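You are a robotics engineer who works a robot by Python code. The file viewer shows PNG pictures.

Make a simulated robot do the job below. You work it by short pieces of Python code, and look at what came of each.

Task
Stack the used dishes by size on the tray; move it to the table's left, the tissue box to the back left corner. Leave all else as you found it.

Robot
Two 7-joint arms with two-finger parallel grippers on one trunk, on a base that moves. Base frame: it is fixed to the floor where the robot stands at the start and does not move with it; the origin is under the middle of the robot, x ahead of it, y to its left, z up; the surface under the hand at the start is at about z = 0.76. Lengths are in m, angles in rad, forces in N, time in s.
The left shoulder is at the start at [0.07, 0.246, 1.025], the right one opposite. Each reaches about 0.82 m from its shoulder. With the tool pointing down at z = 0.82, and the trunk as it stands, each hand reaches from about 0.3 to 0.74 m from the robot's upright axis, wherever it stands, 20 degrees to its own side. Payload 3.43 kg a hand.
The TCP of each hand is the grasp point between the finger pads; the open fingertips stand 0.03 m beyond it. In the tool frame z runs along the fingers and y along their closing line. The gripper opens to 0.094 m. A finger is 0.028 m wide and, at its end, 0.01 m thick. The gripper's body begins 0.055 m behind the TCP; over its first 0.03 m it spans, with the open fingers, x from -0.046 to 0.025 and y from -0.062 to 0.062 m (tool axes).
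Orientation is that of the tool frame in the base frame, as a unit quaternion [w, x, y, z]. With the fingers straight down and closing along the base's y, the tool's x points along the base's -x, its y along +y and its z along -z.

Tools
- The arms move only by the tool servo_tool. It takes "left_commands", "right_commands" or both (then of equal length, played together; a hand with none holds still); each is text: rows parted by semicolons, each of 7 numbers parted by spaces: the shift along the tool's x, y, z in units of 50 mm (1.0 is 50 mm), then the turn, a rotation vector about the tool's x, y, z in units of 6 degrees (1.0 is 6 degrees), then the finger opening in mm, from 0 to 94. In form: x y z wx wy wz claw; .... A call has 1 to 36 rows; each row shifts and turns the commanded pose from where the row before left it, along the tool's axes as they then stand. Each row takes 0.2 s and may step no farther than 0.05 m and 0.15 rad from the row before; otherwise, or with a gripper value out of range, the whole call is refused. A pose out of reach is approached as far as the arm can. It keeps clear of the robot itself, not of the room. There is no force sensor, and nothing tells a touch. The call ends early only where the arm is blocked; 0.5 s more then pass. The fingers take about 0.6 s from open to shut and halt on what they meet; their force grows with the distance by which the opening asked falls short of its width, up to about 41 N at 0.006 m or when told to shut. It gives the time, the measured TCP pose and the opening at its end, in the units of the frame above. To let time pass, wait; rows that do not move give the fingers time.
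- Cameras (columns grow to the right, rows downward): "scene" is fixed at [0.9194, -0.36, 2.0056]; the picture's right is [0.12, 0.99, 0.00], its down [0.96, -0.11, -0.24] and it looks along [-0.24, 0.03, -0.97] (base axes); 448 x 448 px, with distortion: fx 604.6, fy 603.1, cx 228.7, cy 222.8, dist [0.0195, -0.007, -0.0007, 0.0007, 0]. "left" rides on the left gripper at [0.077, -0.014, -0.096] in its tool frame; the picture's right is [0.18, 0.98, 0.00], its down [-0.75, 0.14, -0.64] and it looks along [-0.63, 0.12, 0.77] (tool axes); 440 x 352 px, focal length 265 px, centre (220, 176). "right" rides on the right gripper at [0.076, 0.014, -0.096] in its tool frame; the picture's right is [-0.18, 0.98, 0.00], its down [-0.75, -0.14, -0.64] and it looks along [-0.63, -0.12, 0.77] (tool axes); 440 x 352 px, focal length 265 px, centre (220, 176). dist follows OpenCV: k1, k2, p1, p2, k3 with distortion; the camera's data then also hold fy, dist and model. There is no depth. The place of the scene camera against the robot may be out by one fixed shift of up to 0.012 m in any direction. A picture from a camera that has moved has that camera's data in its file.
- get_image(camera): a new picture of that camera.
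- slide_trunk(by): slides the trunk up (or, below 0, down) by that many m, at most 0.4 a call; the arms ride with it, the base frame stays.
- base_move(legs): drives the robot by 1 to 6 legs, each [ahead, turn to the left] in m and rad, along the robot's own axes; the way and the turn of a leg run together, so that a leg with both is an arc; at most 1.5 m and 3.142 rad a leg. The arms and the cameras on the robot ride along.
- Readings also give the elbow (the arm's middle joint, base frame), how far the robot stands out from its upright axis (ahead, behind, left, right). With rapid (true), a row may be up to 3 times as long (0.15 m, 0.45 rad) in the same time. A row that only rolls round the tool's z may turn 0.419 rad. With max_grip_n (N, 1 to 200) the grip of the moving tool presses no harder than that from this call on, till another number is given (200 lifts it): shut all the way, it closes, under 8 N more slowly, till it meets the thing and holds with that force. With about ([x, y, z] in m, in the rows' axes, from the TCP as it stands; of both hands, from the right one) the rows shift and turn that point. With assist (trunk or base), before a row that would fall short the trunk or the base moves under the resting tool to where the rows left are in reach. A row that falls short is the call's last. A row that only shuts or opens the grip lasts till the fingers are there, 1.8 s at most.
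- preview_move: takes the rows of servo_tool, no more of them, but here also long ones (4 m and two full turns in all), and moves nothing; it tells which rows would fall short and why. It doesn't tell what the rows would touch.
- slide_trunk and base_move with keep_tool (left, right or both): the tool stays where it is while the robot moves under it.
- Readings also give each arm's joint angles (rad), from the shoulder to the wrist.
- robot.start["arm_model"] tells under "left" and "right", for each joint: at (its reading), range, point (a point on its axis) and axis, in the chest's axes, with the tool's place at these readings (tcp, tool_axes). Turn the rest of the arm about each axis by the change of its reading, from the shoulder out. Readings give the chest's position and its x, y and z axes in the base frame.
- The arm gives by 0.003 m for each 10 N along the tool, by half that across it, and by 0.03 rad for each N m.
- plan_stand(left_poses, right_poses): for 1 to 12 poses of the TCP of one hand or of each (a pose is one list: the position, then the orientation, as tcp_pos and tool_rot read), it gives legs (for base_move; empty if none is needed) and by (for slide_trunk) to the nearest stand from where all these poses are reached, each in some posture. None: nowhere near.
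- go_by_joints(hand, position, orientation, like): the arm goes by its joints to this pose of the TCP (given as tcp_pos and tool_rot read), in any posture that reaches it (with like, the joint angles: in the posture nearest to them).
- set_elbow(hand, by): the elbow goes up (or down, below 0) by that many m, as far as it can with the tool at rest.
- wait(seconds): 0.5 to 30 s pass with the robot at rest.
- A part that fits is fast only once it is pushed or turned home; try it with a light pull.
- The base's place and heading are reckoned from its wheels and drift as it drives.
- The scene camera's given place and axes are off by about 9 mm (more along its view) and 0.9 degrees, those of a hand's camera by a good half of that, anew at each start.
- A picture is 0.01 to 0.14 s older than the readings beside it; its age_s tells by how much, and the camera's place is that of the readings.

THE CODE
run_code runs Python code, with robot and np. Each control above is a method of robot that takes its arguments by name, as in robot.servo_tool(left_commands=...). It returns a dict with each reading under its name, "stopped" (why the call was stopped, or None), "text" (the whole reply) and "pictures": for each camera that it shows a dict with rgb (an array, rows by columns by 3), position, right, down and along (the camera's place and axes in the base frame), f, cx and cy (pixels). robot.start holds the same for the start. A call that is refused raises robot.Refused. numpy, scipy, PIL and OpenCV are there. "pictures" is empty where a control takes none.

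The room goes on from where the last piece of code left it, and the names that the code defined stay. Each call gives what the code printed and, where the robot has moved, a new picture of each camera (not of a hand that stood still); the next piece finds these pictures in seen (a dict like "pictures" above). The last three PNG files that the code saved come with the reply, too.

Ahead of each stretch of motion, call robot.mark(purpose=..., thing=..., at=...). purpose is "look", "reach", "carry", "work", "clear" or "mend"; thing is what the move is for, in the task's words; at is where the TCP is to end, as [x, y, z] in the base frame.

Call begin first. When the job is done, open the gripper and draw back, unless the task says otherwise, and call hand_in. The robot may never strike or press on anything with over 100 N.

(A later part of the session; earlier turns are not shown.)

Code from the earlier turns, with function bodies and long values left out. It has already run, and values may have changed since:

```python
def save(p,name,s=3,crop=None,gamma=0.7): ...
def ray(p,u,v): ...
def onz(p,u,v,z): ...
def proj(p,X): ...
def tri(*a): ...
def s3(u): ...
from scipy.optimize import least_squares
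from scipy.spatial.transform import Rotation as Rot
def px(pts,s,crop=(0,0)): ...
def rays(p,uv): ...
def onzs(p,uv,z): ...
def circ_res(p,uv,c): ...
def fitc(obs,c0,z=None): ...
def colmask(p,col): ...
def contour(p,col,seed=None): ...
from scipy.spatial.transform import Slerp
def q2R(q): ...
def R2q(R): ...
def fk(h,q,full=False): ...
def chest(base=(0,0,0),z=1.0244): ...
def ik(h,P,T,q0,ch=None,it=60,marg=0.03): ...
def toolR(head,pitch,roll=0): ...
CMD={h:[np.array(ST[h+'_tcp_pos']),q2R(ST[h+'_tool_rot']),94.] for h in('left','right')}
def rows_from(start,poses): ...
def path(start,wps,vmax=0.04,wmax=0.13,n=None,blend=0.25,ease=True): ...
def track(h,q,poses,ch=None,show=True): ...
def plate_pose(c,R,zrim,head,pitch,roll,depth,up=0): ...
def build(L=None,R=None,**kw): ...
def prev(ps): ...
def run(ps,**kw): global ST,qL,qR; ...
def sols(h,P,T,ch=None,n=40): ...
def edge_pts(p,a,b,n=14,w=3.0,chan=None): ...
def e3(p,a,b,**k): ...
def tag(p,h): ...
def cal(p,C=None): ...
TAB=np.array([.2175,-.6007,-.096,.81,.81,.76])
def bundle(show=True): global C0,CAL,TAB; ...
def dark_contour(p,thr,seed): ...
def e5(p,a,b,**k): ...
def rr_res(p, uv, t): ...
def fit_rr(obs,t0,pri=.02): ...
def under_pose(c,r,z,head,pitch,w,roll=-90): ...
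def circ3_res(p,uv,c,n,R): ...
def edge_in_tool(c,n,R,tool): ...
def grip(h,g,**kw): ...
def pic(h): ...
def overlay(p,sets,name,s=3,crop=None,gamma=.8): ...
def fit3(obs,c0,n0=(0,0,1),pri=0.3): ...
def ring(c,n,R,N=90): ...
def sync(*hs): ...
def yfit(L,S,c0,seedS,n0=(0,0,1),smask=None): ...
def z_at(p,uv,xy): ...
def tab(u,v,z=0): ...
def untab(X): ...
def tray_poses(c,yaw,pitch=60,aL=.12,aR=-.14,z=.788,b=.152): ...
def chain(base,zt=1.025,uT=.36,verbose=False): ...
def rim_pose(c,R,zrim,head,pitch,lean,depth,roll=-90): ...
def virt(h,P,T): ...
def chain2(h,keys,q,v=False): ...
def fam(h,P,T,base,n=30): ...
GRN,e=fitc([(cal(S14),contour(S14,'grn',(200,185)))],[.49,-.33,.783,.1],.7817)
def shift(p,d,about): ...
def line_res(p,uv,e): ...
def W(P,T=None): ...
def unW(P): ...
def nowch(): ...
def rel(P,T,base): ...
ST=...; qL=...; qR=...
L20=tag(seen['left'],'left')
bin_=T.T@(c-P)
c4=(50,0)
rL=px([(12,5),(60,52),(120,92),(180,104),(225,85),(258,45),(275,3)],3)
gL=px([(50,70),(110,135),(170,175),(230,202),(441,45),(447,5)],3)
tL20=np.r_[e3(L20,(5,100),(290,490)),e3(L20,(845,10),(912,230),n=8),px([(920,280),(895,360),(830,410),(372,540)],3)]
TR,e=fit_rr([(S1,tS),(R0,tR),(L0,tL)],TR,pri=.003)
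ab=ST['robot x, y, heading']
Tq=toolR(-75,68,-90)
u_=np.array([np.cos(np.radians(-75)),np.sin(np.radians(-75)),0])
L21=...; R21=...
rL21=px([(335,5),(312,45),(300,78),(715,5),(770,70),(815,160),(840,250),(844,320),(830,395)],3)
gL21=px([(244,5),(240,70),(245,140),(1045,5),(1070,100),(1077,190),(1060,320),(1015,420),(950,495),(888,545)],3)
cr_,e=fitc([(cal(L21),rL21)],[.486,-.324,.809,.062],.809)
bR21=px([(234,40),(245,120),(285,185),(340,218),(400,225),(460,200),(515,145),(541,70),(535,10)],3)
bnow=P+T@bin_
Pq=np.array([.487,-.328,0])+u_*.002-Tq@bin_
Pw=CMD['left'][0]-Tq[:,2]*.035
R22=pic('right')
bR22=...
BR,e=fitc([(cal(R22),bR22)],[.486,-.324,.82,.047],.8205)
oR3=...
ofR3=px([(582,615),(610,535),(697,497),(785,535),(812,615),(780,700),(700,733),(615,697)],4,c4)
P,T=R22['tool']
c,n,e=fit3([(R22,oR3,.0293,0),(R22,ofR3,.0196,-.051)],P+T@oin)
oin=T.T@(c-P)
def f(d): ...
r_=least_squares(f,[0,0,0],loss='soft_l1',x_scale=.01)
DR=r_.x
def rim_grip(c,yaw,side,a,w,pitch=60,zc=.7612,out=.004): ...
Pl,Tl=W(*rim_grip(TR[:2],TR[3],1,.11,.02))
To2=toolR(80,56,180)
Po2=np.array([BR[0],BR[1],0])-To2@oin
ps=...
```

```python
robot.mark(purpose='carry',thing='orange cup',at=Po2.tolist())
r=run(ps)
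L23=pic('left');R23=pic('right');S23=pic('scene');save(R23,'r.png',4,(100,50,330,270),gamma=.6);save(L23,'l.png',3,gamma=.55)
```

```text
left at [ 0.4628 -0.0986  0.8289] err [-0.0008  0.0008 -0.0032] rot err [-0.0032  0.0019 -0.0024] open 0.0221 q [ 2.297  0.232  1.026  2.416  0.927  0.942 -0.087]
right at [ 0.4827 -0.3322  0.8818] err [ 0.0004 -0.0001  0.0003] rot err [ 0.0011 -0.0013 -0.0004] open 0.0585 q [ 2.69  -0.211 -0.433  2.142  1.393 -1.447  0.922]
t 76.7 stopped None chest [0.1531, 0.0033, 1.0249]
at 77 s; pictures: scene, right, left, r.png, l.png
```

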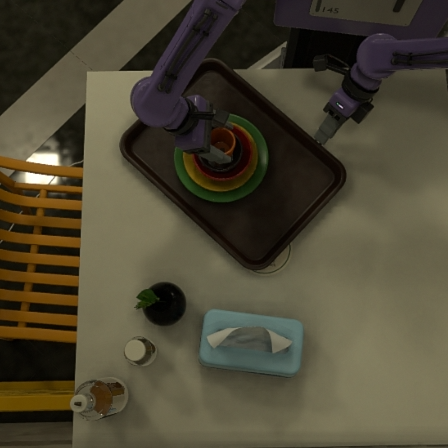

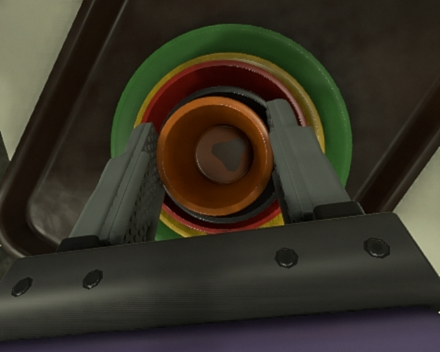

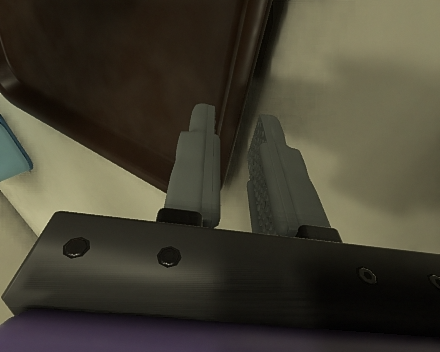

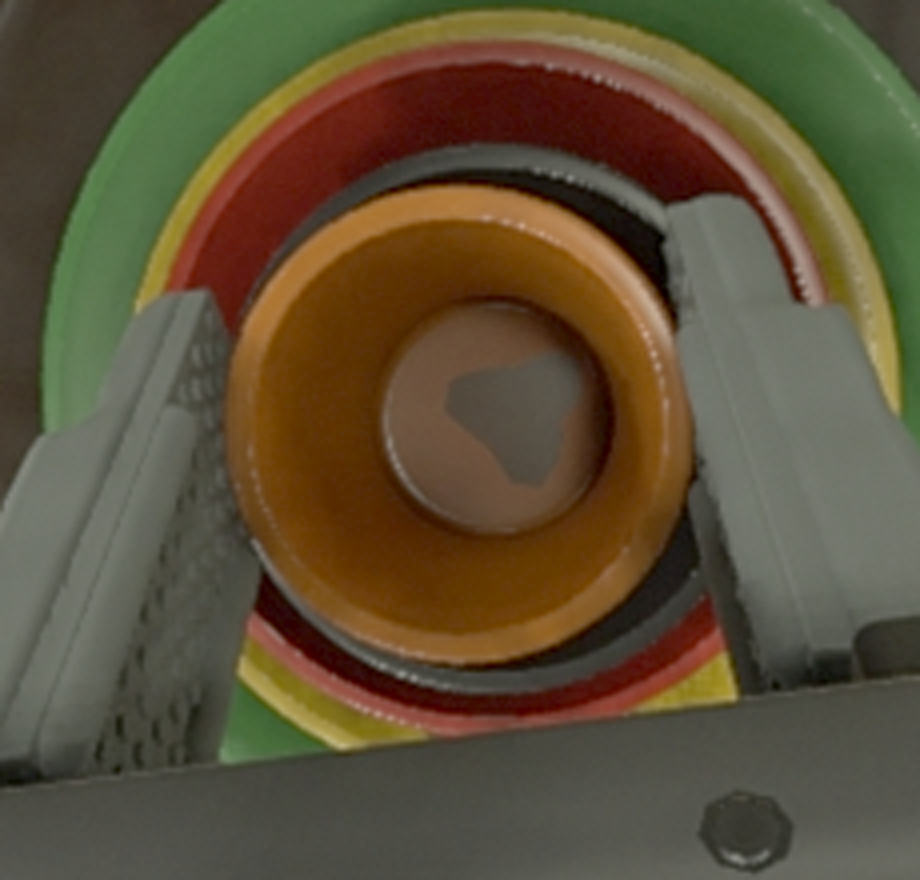

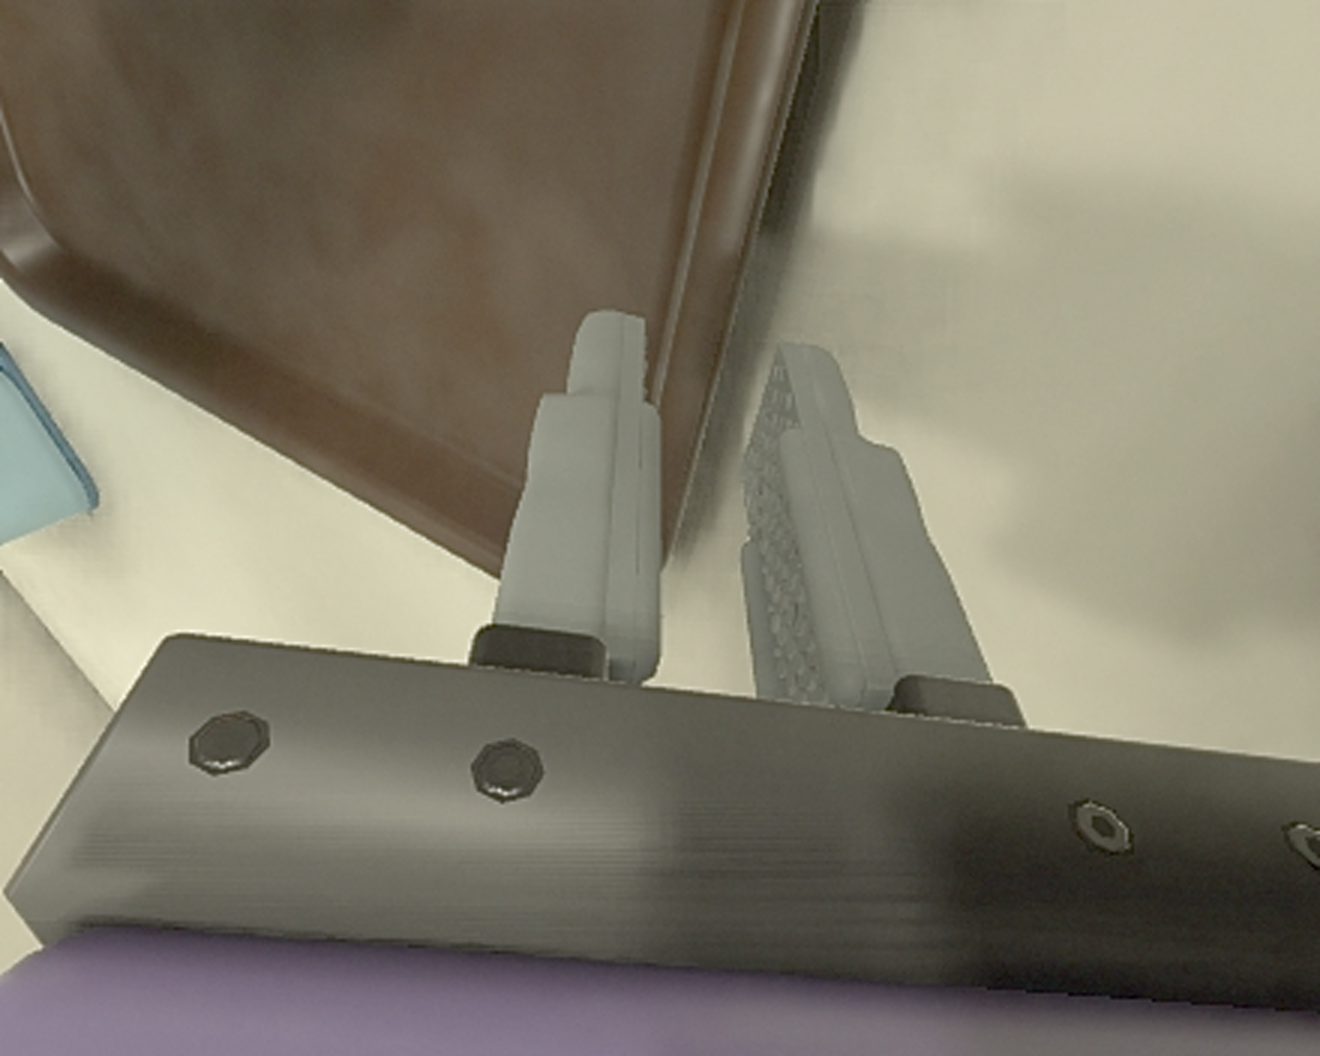

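```python
c4b=(100,50)
bR23=px([(250,300),(310,215),(390,165),(490,143),(590,162),(655,200),(705,598),(620,665),(500,694),(400,680),(320,640),(265,570)],4,c4b)
B2,e=fitc([(cal(R23),bR23)],[.486,-.324,.82,.047],.8205);print(B2,e)
print(fitc([(cal(R23),bR23),(cal(R22),bR22)],[.486,-.324,.82,.047]))
P,T=R23['tool'];print('orange now',P+T@oin)
d=B2[:2]-(P+T@oin)[:2];print(d)
if np.linalg.norm(d)<.008:
    sync('right');Po2=np.r_[P[:2]+d,.8525]
    robot.mark(purpose='carry',thing='orange cup',at=Po2.tolist())
    r=run(build(R=[(Po2+[0,0,.012],To2,0,.3),(Po2,To2,0,.2)]))
    Pw=Po2+[0,0,.035]
    robot.mark(purpose='clear',thing='orange cup',at=Pw.tolist())
    r=run({'right':[(Po2,To2,66)]+path([Po2,To2,66],[(Pw,To2,70,.35)])})
    R24=pic('right');S24=pic('scene');save(R24,'r.png',4,(100,20,360,260),gamma=.6)
```

```text
[ 0.4824 -0.3269  0.8205  0.047 ] 0.47581835659775884
(array([ 0.4829, -0.3268,  0.8244,  0.0461]), np.float64(0.625318852219839))
orange now [ 0.4828 -0.3242  0.8709]
[-0.0004 -0.0026]
right at [ 0.4812 -0.3341  0.8515] err [-0.0011  0.0007 -0.001 ] rot err [ 0.0013 -0.0037 -0.0027] open 0.0585 q [ 2.613 -0.182 -0.424  2.142  1.407 -1.375  0.833]
t 78.3 stopped None chest [0.153, 0.0034, 1.0249]
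right at [ 0.4819 -0.3353  0.8871] err [-0.0004 -0.0005 -0.0004] rot err [ 0.0013 -0.0037 -0.0027] open 0.0676 q [ 2.707 -0.206 -0.438  2.14   1.377 -1.457  0.937]
t 80.2 stopped None chest [0.1537, 0.0029, 1.0257]
at 80 s; pictures: scene, right, r.png
```

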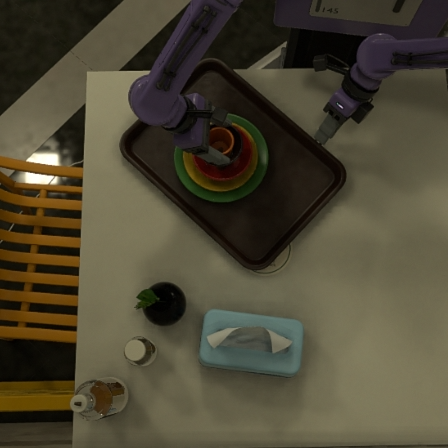

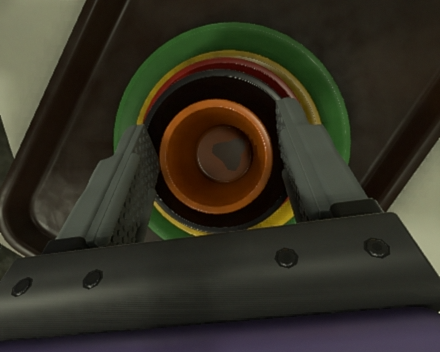

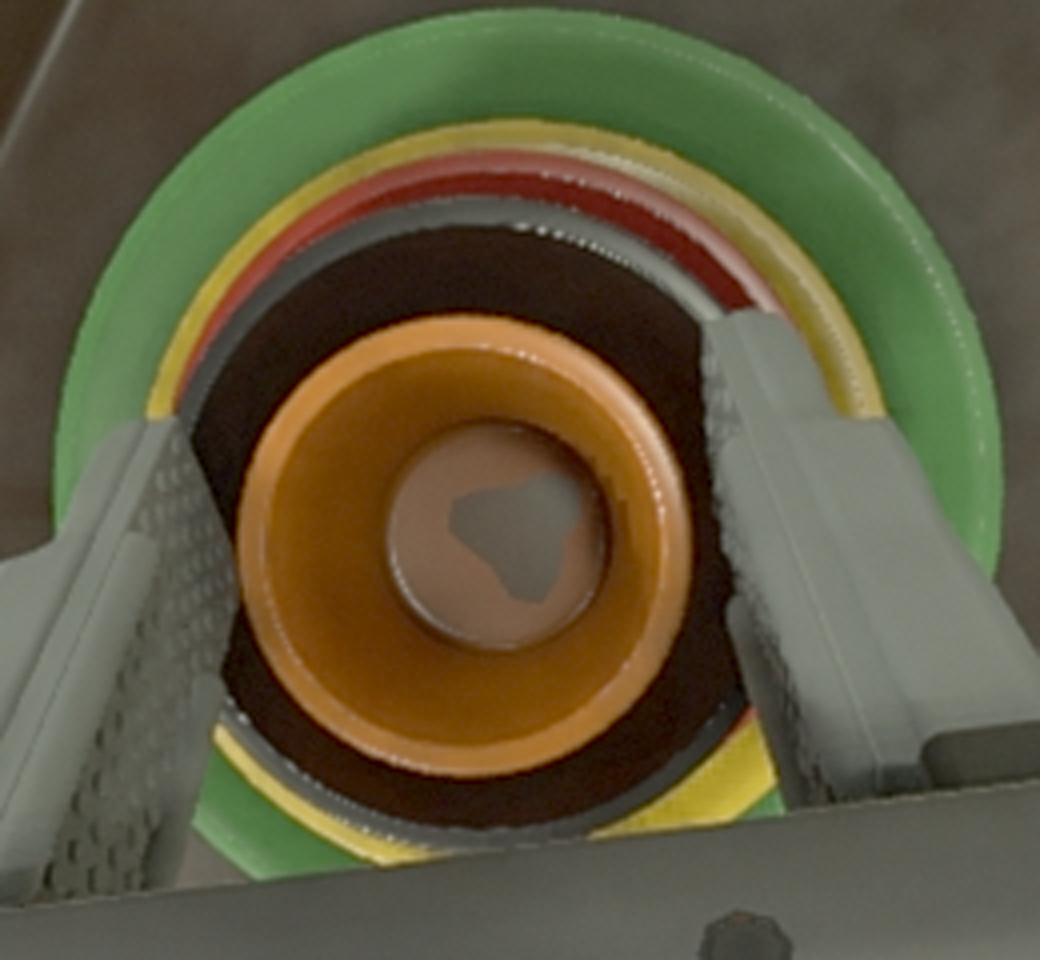

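```python
c4c=(100,20)
b24=px([(185,405),(230,320),(310,245),(400,207),(500,195),(600,215),(680,260),(722,305),(748,712),(680,780),(590,832),(440,847),(330,812),(260,765),(218,722)],4,c4c)
o24=px([(239,550),(262,445),(335,355),(465,313),(595,350),(668,440),(692,550),(665,660),(590,742),(470,777),(350,745),(268,660)],4,c4c)
P,T=R24['tool']
c,n,e=fit3([(R24,b24,.047,0)],[.482,-.327,.855],pri=.03);print('black',c,n,e,T.T@(c-P))
c,n,e=fit3([(R24,o24,.0293,0)],[.482,-.327,.87],pri=.03);print('orange',c,n,e,T.T@(c-P))
r24=px([(175,400),(215,310),(300,215),(400,165),(510,150),(620,172),(720,235),(783,310)],4,c4c)
print('red',fitc([(cal(R24),r24)],[.486,-.324,.81,.063],.809))
r23=px([(168,290),(220,185),(300,105),(400,55),(510,42),(620,68),(720,130),(790,215),(826,300),(248,635),(330,700),(430,735),(620,712),(720,645)],4,c4b)
print('red before',fitc([(cal(R23),r23)],[.486,-.324,.81,.063],.809))
```

```text
black [ 0.4829 -0.3281  0.8542] [0.0029 0.0143 0.9999] 0.5908603925558901 [-0.0125 -0.0004  0.0313]
orange [ 0.4828 -0.33    0.8726] [-0.0054  0.0074  1.    ] 0.435722054633742 [-0.0037 -0.0001  0.015 ]
red (array([ 0.4827, -0.3228,  0.809 ,  0.0623]), np.float64(0.1042976754577285))
red before (array([ 0.482 , -0.3224,  0.809 ,  0.0626]), np.float64(0.5556243293694866))
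at 80 s; pictures: none, as the robot has not moved
```

```python
sync('right');P0=CMD['right'][0].copy();T0=CMD['right'][1]
Pd=P0+[0,.003,-.0345]
robot.mark(purpose='mend',thing='black cup',at=Pd.tolist())
r=run(build(R=[(Pd+[0,0,.01],T0,70,.3),(Pd,T0,70,.2)]))
r=run({'right':[(Pd,T0,62)]})
R25=pic('right');save(R25,'r0.png',3,(100,20,360,260),gamma=.6)
print(r['right_opening'])
if .0605<r['right_opening']<.0645:
    Pw=Pd+[0,0,.02]
    robot.mark(purpose='clear',thing='orange cup',at=Pw.tolist())
    r=run(build(R=[(Pw,T0,62,.25)]))
R26=pic('right');S26=pic('scene');save(R26,'r.png',3,(100,20,360,260),gamma=.6)
```

```text
right at [ 0.4815 -0.331   0.8518] err [-0.0004  0.0013 -0.0008] rot err [ 0. -0.  0.] open 0.0676 q [ 2.616 -0.192 -0.421  2.149  1.417 -1.377  0.833]
t 81.6 stopped None chest [0.1536, 0.003, 1.0258]
right at [ 0.4817 -0.3311  0.8517] err [-0.0002  0.0012 -0.0009] rot err [-0.0002  0.0023  0.0023] open 0.0612 q [ 2.615 -0.192 -0.421  2.147  1.417 -1.377  0.834]
t 82.4 stopped None chest [0.1536, 0.003, 1.0257]
0.0612
right at [ 0.4808 -0.3311  0.8718] err [-0.0011  0.0012 -0.0008] rot err [-0.0002  0.0023  0.0023] open 0.0612 q [ 2.676 -0.199 -0.424  2.152  1.389 -1.415  0.894]
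t 83.8 stopped None chest [0.1537, 0.003, 1.0257]
at 84 s; pictures: scene, right, r0.png, r.png
```

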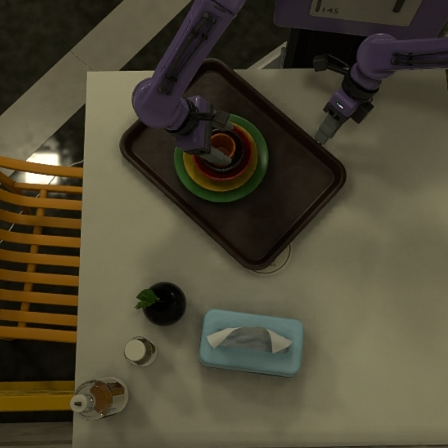

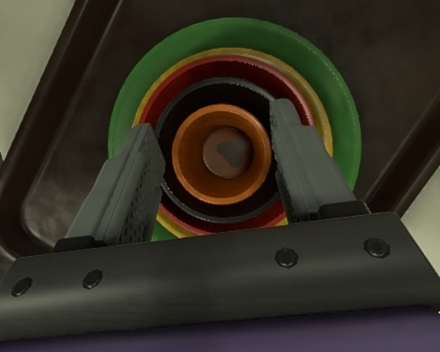

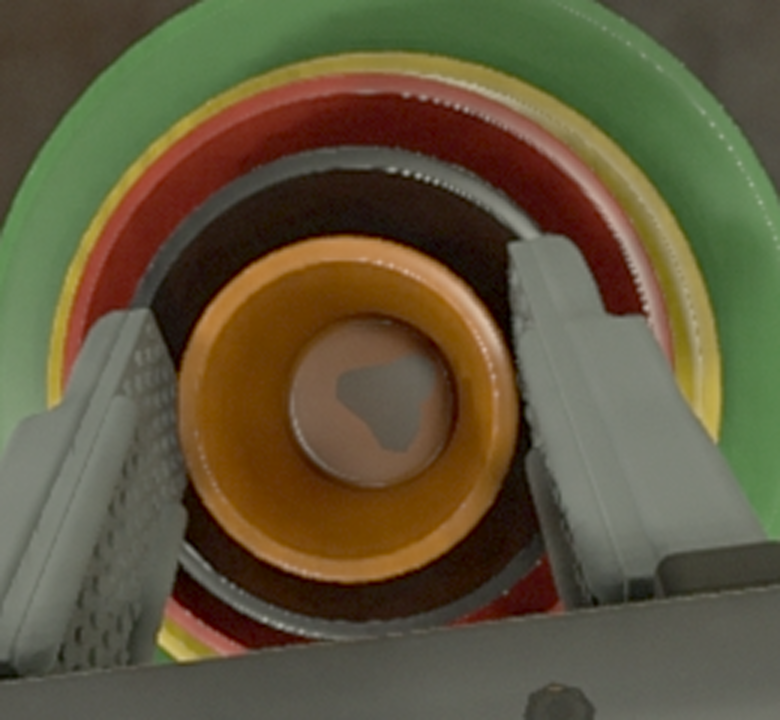

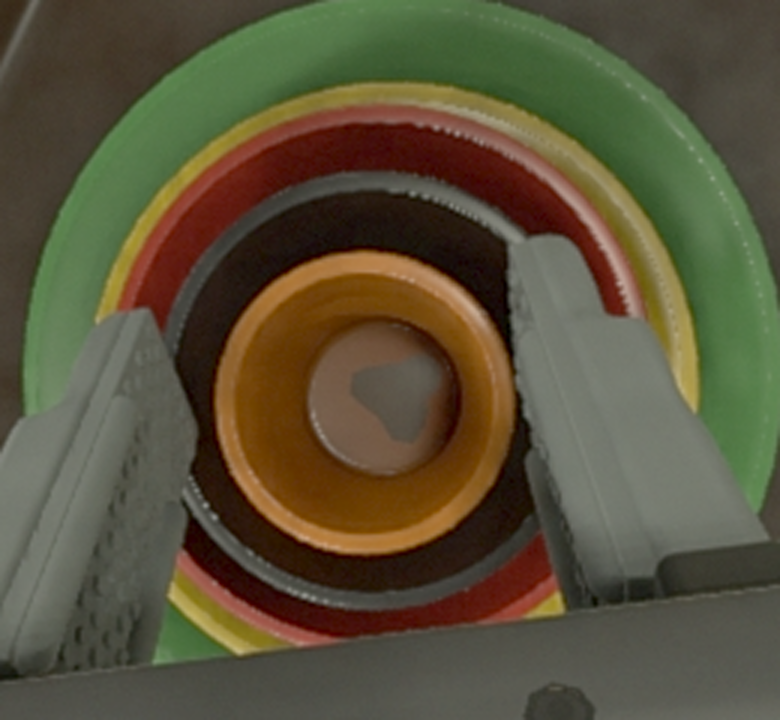

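```python
sync('right');P0=CMD['right'][0].copy();T0=CMD['right'][1]
Pr,Tr=W(*rim_grip(TR[:2],TR[3],-1,-.125,.02));Pr=Pr+[-.003,.005,0];print(Pr)
prer=Pr-Tr[:,2]*.04
sl=Slerp([0,1],Rot.from_matrix([T0,Tr]))
ps=build(R=[(P0+[0,-.005,.03],T0,62,.5),(np.array([.50,-.44,.90]),sl(.45).as_matrix(),40),(prer+[0,0,.03],sl(.92).as_matrix(),22),(prer,Tr,22,.6)],wmax=.145)
print(len(ps['right']));track('right',qR,ps['right'],nowch());r=prev({'right':ps['right']+[(Pr,Tr,22)]})
if 'every row' in r['text']:
    robot.mark(purpose='reach',thing='tray',at=Pr.tolist())
    r=run(ps);R27=pic('right');S27=pic('scene');save(R27,'r.png',3,gamma=.55)
```

```text
[ 0.499  -0.5006  0.7974]
21
right err 0.0001 q [ 2.2568  0.3005 -0.3289  1.3107  0.6837 -1.7237 -0.9412] elbow [ 0.3621 -0.4002  1.1774]
every row is in reach
right at [ 0.512  -0.5163  0.8321] err [ 0.     -0.0005  0.    ] rot err [-0.0047  0.0029  0.0018] open 0.0235 q [ 2.26   0.307 -0.321  1.307  0.672 -1.726 -0.932]
t 88.9 stopped None chest [0.1536, 0.0029, 1.0261]
at 89 s; pictures: scene, right, r.png
```

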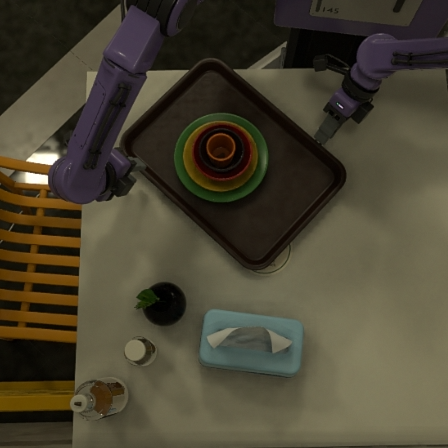

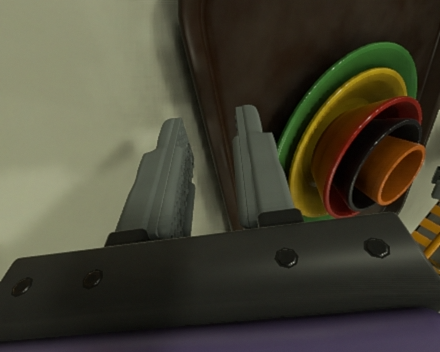

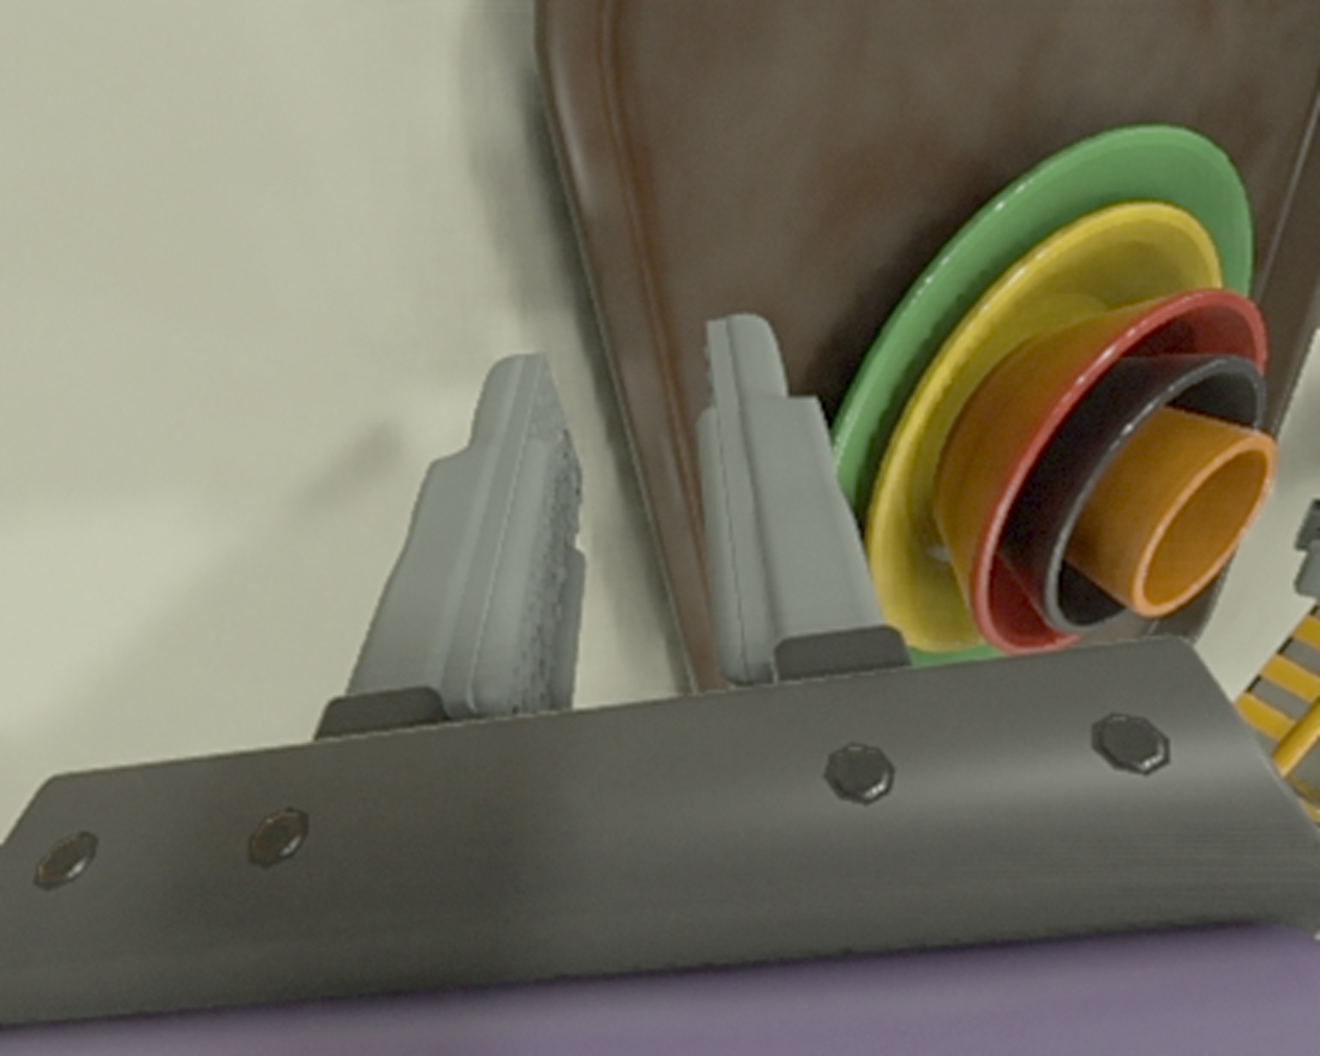

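```python
L27=pic('left')
lipL=onzs(cal(L27),e3(L27,(812,10),(672,555),w=2),.778);lipR=onzs(cal(R27),e3(R27,(552,130),(690,685),w=2),.778)
ea=np.array([np.cos(TR[3]-DR[2]),np.sin(TR[3]-DR[2]),0]);eb=np.array([-ea[1],ea[0],0]);c0=W([TR[0],TR[1],0])
for n,X in(('L',lipL),('R',lipR)):
    A=(X-c0)@ea;B=(X-c0)@eb;k=np.polyfit(A,B,1);print(n,A[[0,-1]],k,'b at grip',np.polyval(k,.11 if n=='L' else -.125))
print(ST['left_tcp_pos'],ST['right_tcp_pos'])
def rrect(c,yaw,a,b,r,N=12):
    P=[]
    for k,(sx,sy) in enumerate(((1,1),(-1,1),(-1,-1),(1,-1))):
        for t in np.linspace(0,np.pi/2,N)+k*np.pi/2: P.append([sx*(a-r)+r*np.cos(t),sy*(b-r)+r*np.sin(t)])
    P=np.array(P);P=np.concatenate([np.linspace(p,q,8,endpoint=False) for p,q in zip(P,np.roll(P,-1,0))])
    return P@np.array([[np.cos(yaw),np.sin(yaw)],[-np.sin(yaw),np.cos(yaw)]])+np.array(c[:2])
BOX=np.array([.8775,-.3074,np.radians(76.4)]);boxP=rrect(BOX,BOX[2],.098,.054,.02)
print('tray now',untab(TR[:2]),'box u min',min(untab(p)[0] for p in boxP),'box v max',max(untab(p)[1] for p in boxP))
def tray_at(s):
    u0,v0=untab(TR[:2]);u=u0+(.335-u0)*s**2;v=v0+(.625-v0)*s
    return tab(u,v),TR[3]+(TAB[2]-TR[3])*s
for s in np.linspace(0,1,11):
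    c,y=tray_at(s);Pt=rrect(c,y,.211,.153,.04)
    print(round(s,1),c,round(np.linalg.norm(Pt[:,None]-boxP[None],axis=2).min(),3),round(np.linalg.norm(Pt-[.784,-.469],axis=1).min()-.047,3),Pt[:,0].min().round(3))
```

```text
L [0.0513 0.1693] [-0.0149  0.1575] b at grip 0.15585579224110133
R [-0.1667 -0.0123] [ 0.0061 -0.1508] b at grip -0.15153191470419494
[0.4626, -0.0987, 0.829] [0.512, -0.5163, 0.8321]
tray now [0.2196 0.3208] box u min 0.5378143951122107 box v max 0.45202573392521594
0.0 [ 0.4934 -0.3011  0.    ] 0.09 0.118 0.25
0.1 [ 0.4973 -0.2709  0.    ] 0.087 0.13 0.253
0.2 [ 0.5036 -0.2409  0.    ] 0.084 0.141 0.259
0.3 [ 0.5121 -0.2112  0.    ] 0.081 0.153 0.269
0.4 [ 0.523  -0.1816  0.    ] 0.076 0.165 0.282
0.5 [ 0.5361 -0.1523  0.    ] 0.07 0.177 0.299
0.6 [ 0.5515 -0.1232  0.    ] 0.063 0.19 0.319
0.7 [ 0.5693 -0.0943  0.    ] 0.056 0.203 0.343
0.8 [ 0.5893 -0.0656  0.    ] 0.051 0.216 0.371
0.9 [ 0.6116 -0.0371  0.    ] 0.048 0.23 0.399
1.0 [ 0.6363 -0.0088  0.    ] 0.049 0.245 0.416
at 89 s; pictures: none, as the robot has not moved
```

```python
sync()
yaw0=TR[3]-DR[2]
Pl,Tl=rim_grip(c0+eb*(.1559-.1531),yaw0-.008,1,.11,.02,zc=.7615,out=.0045);Pl=Pl+eb*.11*.008
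Pr,Tr=rim_grip(c0+eb*(.1531-.1515),yaw0,-1,-.125,.02,zc=.7615,out=.0045)
print(Pl,Pr)
robot.mark(purpose='reach',thing='tray',at=Pl.tolist())
r=run(build(L=[(Pl-Tl[:,2]*.018,Tl,20,.35),(Pl,Tl,20,.25)],R=[(Pr-Tr[:,2]*.018,Tr,20,.35),(Pr,Tr,20,.25)]))
L28=pic('left');R28=pic('right');save(L28,'l.png',5,(150,40,330,200),gamma=.55);save(R28,'r.png',5,(130,40,310,200),gamma=.55)
```

```text
[ 0.4752 -0.111   0.7977] [ 0.5014 -0.505   0.7977]
left at [ 0.4754 -0.112   0.8005] err [ 0.0002 -0.001   0.0028] rot err [-0.0024 -0.0004  0.0042] open 0.0198 q [ 2.213  0.166  0.972  2.337  0.827  0.927 -0.04 ]
right at [ 0.503  -0.5052  0.798 ] err [ 0.0016 -0.0002  0.0003] rot err [0.0009 0.0003 0.003 ] open 0.0204 q [ 2.224  0.29  -0.326  1.377  0.654 -1.602 -1.011]
t 90.4 stopped None chest [0.1536, 0.003, 1.0259]
at 90 s; pictures: scene, right, left, l.png, r.png
```

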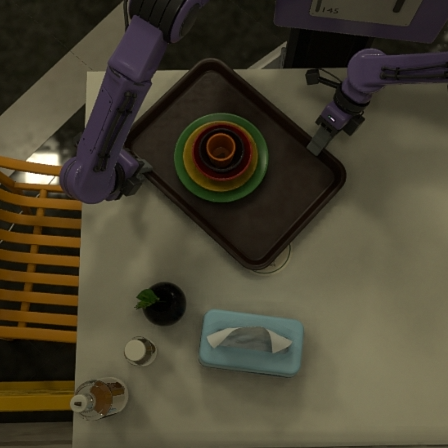

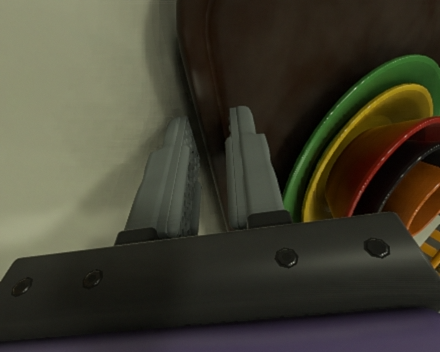

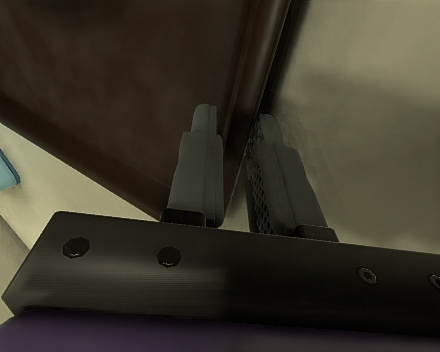

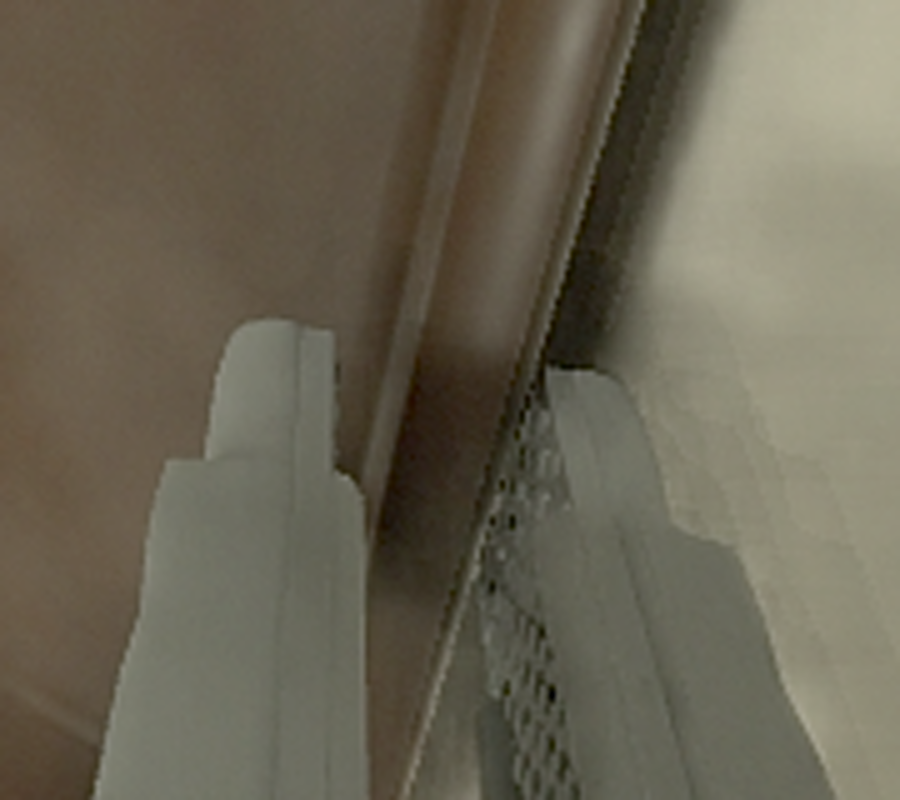

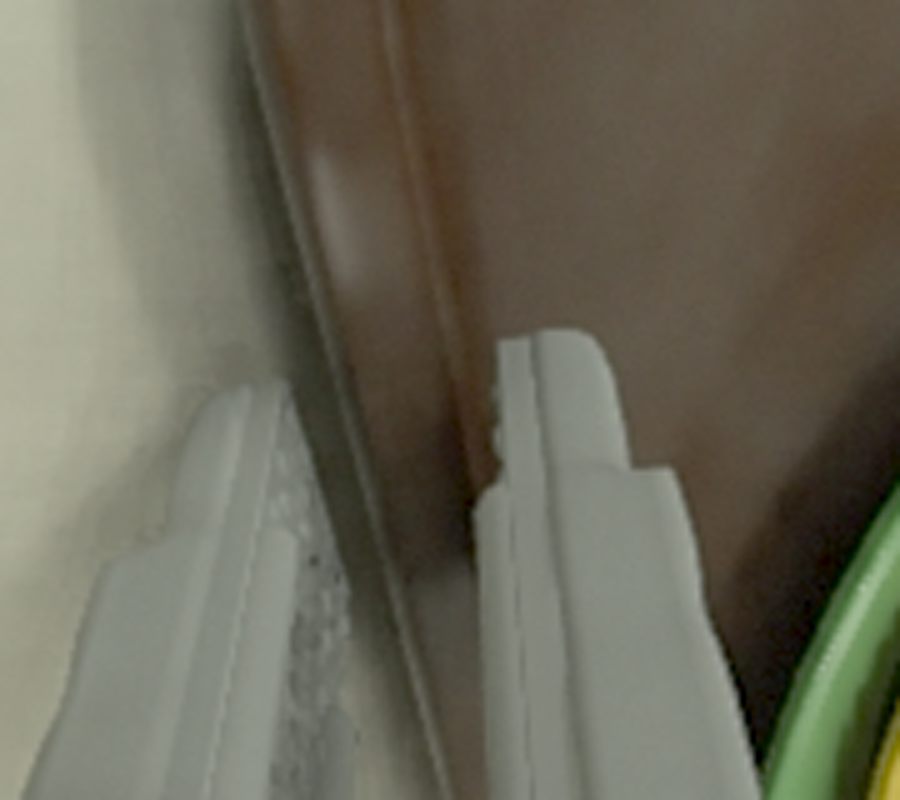

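```python
def lip_tool(p,a,b,s,cr,z=.778):
    X=onzs(cal(p),edge_pts(p,px(a,s,cr),px(b,s,cr),w=1.5),z);P,T=p['tool'];Y=(X-P)@T
    return np.array([np.polyval(np.polyfit(Y[:,0],Y[:,k],1),0) for k in(1,2)]),np.polyfit(Y[:,0],Y[:,1],1)[0]
for z in(.776,.778,.78):
    print(z,'L',lip_tool(L28,(640,15),(410,790),5,(150,40),z),'R',lip_tool(R28,(250,40),(445,790),5,(130,40),z))
```

```text
0.776 L (array([0.0099, 0.0226]), np.float64(-0.0006877066065211681)) R (array([-0.0051,  0.0224]), np.float64(0.002507209838561381))
0.778 L (array([0.0094, 0.0205]), np.float64(-0.0006877066065210493)) R (array([-0.0048,  0.0204]), np.float64(0.002507209838561147))
0.78 L (array([0.0089, 0.0185]), np.float64(-0.0006877066065211754)) R (array([-0.0044,  0.0183]), np.float64(0.002507209838561245))
at 90 s; pictures: none, as the robot has not moved
```

```python
sync()
(Pl,Tl,_),(Pr,Tr,_)=CMD['left'],CMD['right']
Pl2=Pl+Tl@[0,.004,.0045];Pr2=Pr+Tr@[0,0,.004];print(Pl2,Pr2)
ps={'left':[(Pl+(Pl2-Pl)*s,Tl,g) for s,g in((.3,15),(.7,15),(1,15))],'right':[(Pr+(Pr2-Pr)*s,Tr,g) for s,g in((.3,15),(.7,15),(1,15))]}
r=run(ps)
r=grip(['left','right'],0,max_grip_n=36)
L29=pic('left');R29=pic('right');S29=pic('scene');save(L29,'l.png',5,(150,40,330,200),gamma=.55);save(R29,'r.png',5,(130,40,310,200),gamma=.55)
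```

```text
[ 0.4746 -0.1111  0.7946] [ 0.5017 -0.5037  0.7945]
left at [ 0.4747 -0.111   0.7946] err [ 0.0001  0.0001 -0.    ] rot err [-0.0043  0.0005 -0.0008] open 0.0143 q [ 2.201  0.161  0.96   2.337  0.796  0.929 -0.021]
right at [ 0.5005 -0.5048  0.7954] err [-0.0012 -0.0011  0.0009] rot err [-0.0041 -0.0015 -0.0003] open 0.0175 q [ 2.22   0.291 -0.325  1.382  0.651 -1.59  -1.019]
t 91.7 stopped None chest [0.1536, 0.0029, 1.0246]
left at [ 0.4748 -0.1114  0.7951] err [ 0.0002 -0.0003  0.0005] rot err [-0.0094 -0.0096  0.0011] open 0.0106 q [ 2.203  0.155  0.962  2.34   0.773  0.939 -0.005]
right at [ 0.5015 -0.5045  0.7957] err [-0.0002 -0.0008  0.0012] rot err [ 0.0082  0.0057 -0.0022] open 0.0103 q [ 2.215  0.295 -0.323  1.374  0.656 -1.609 -1.007]
t 92.6 stopped None chest [0.1539, 0.0031, 1.0246]
at 93 s; pictures: scene, right, left, l.png, r.png
```

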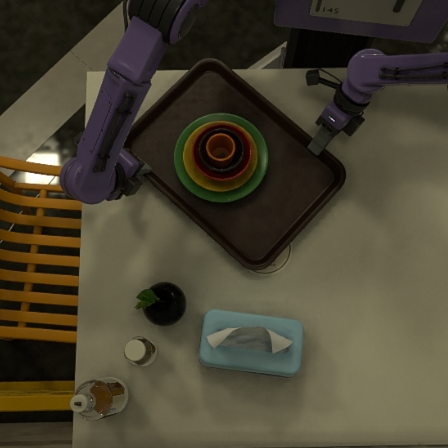

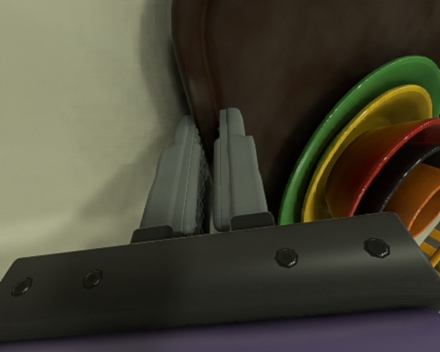

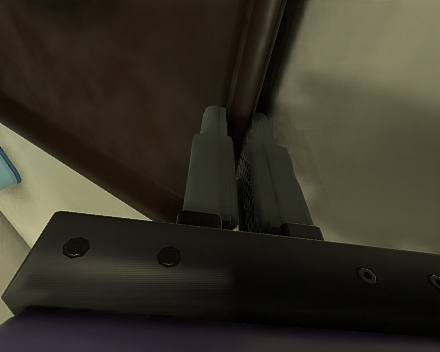

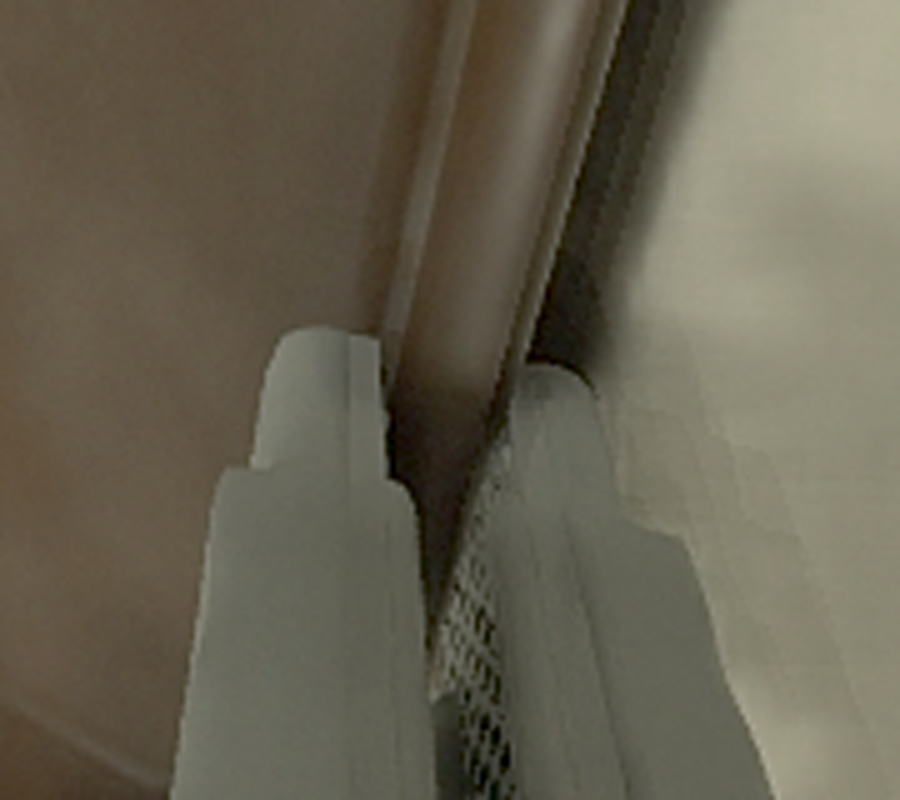

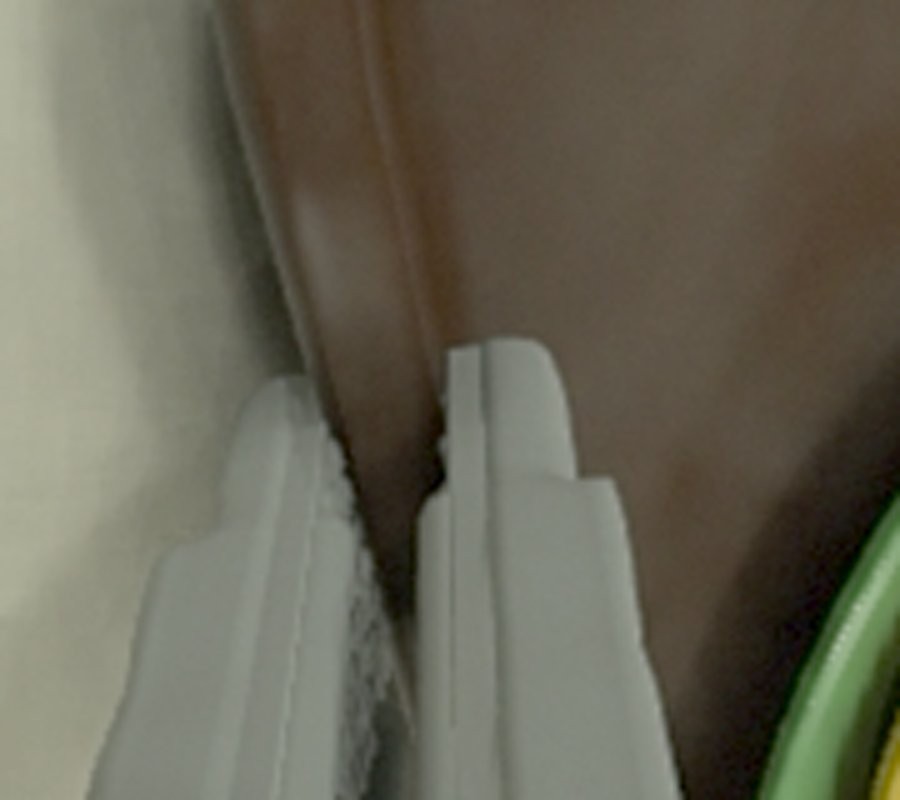

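```python
G0={h:[CMD[h][0].copy(),CMD[h][1].copy()] for h in CMD}
def hands_at(s,dz):
    c,y=tray_at(s);c=W(c);C=Rot.from_euler('z',y-TR[3]).as_matrix();cs=W([TR[0],TR[1],0])
    return {h:(C@(G0[h][0]-cs)+c+[0,0,dz],C@G0[h][1],0) for h in G0}
def seq(sd): 
    H=[hands_at(s,dz) for s,dz in sd];return {h:[x[h] for x in H] for h in G0}
sm=lambda t:t*t*(3-2*t)
lift=seq([(0,.026*sm(t)) for t in np.linspace(0,1,7)[1:]])
carry=seq([(sm(t),.026) for t in np.linspace(0,1,21)[1:]])
down=seq([(1,.026*(1-sm(t))) for t in np.linspace(0,1,7)[1:]])
full={h:lift[h]+carry[h]+down[h] for h in G0}
track('left',qL,full['left'],nowch());track('right',qR,full['right'],nowch());r=prev(full)
if 'every row' in r['text']:
    robot.mark(purpose='carry',thing='tray',at=down['left'][-1][0].tolist())
    r=run(lift)
    L30=pic('left');R30=pic('right');S30=pic('scene');save(L30,'l.png',2,gamma=.55);save(R30,'r.png',2,gamma=.55)
```

```text
left err 0.0144 q [ 1.4606  1.0837  1.5381  1.5637  1.5658  1.3405 -2.972 ] elbow [0.4952 0.4216 1.006 ]
right err 0.0002 q [ 2.6058 -0.1009  0.2237  2.2093  1.1973 -0.6834 -0.6541] elbow [ 0.3376 -0.2593  1.2571]
every row is in reach
left at [ 0.4759 -0.1111  0.82  ] err [ 0.0013 -0.     -0.0006] rot err [-0.0038 -0.0066 -0.0032] open 0.0107 q [ 2.265  0.201  1.004  2.356  0.902  0.925 -0.094]
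right at [ 0.5005 -0.5037  0.8212] err [-0.0012 -0.      0.0007] rot err [ 0.0049  0.002  -0.0089] open 0.0103 q [ 2.285  0.29  -0.333  1.401  0.66  -1.649 -0.977]
t 94.2 stopped None chest [0.1549, 0.0022, 1.0247]
at 94 s; pictures: scene, right, left, l.png, r.png
```

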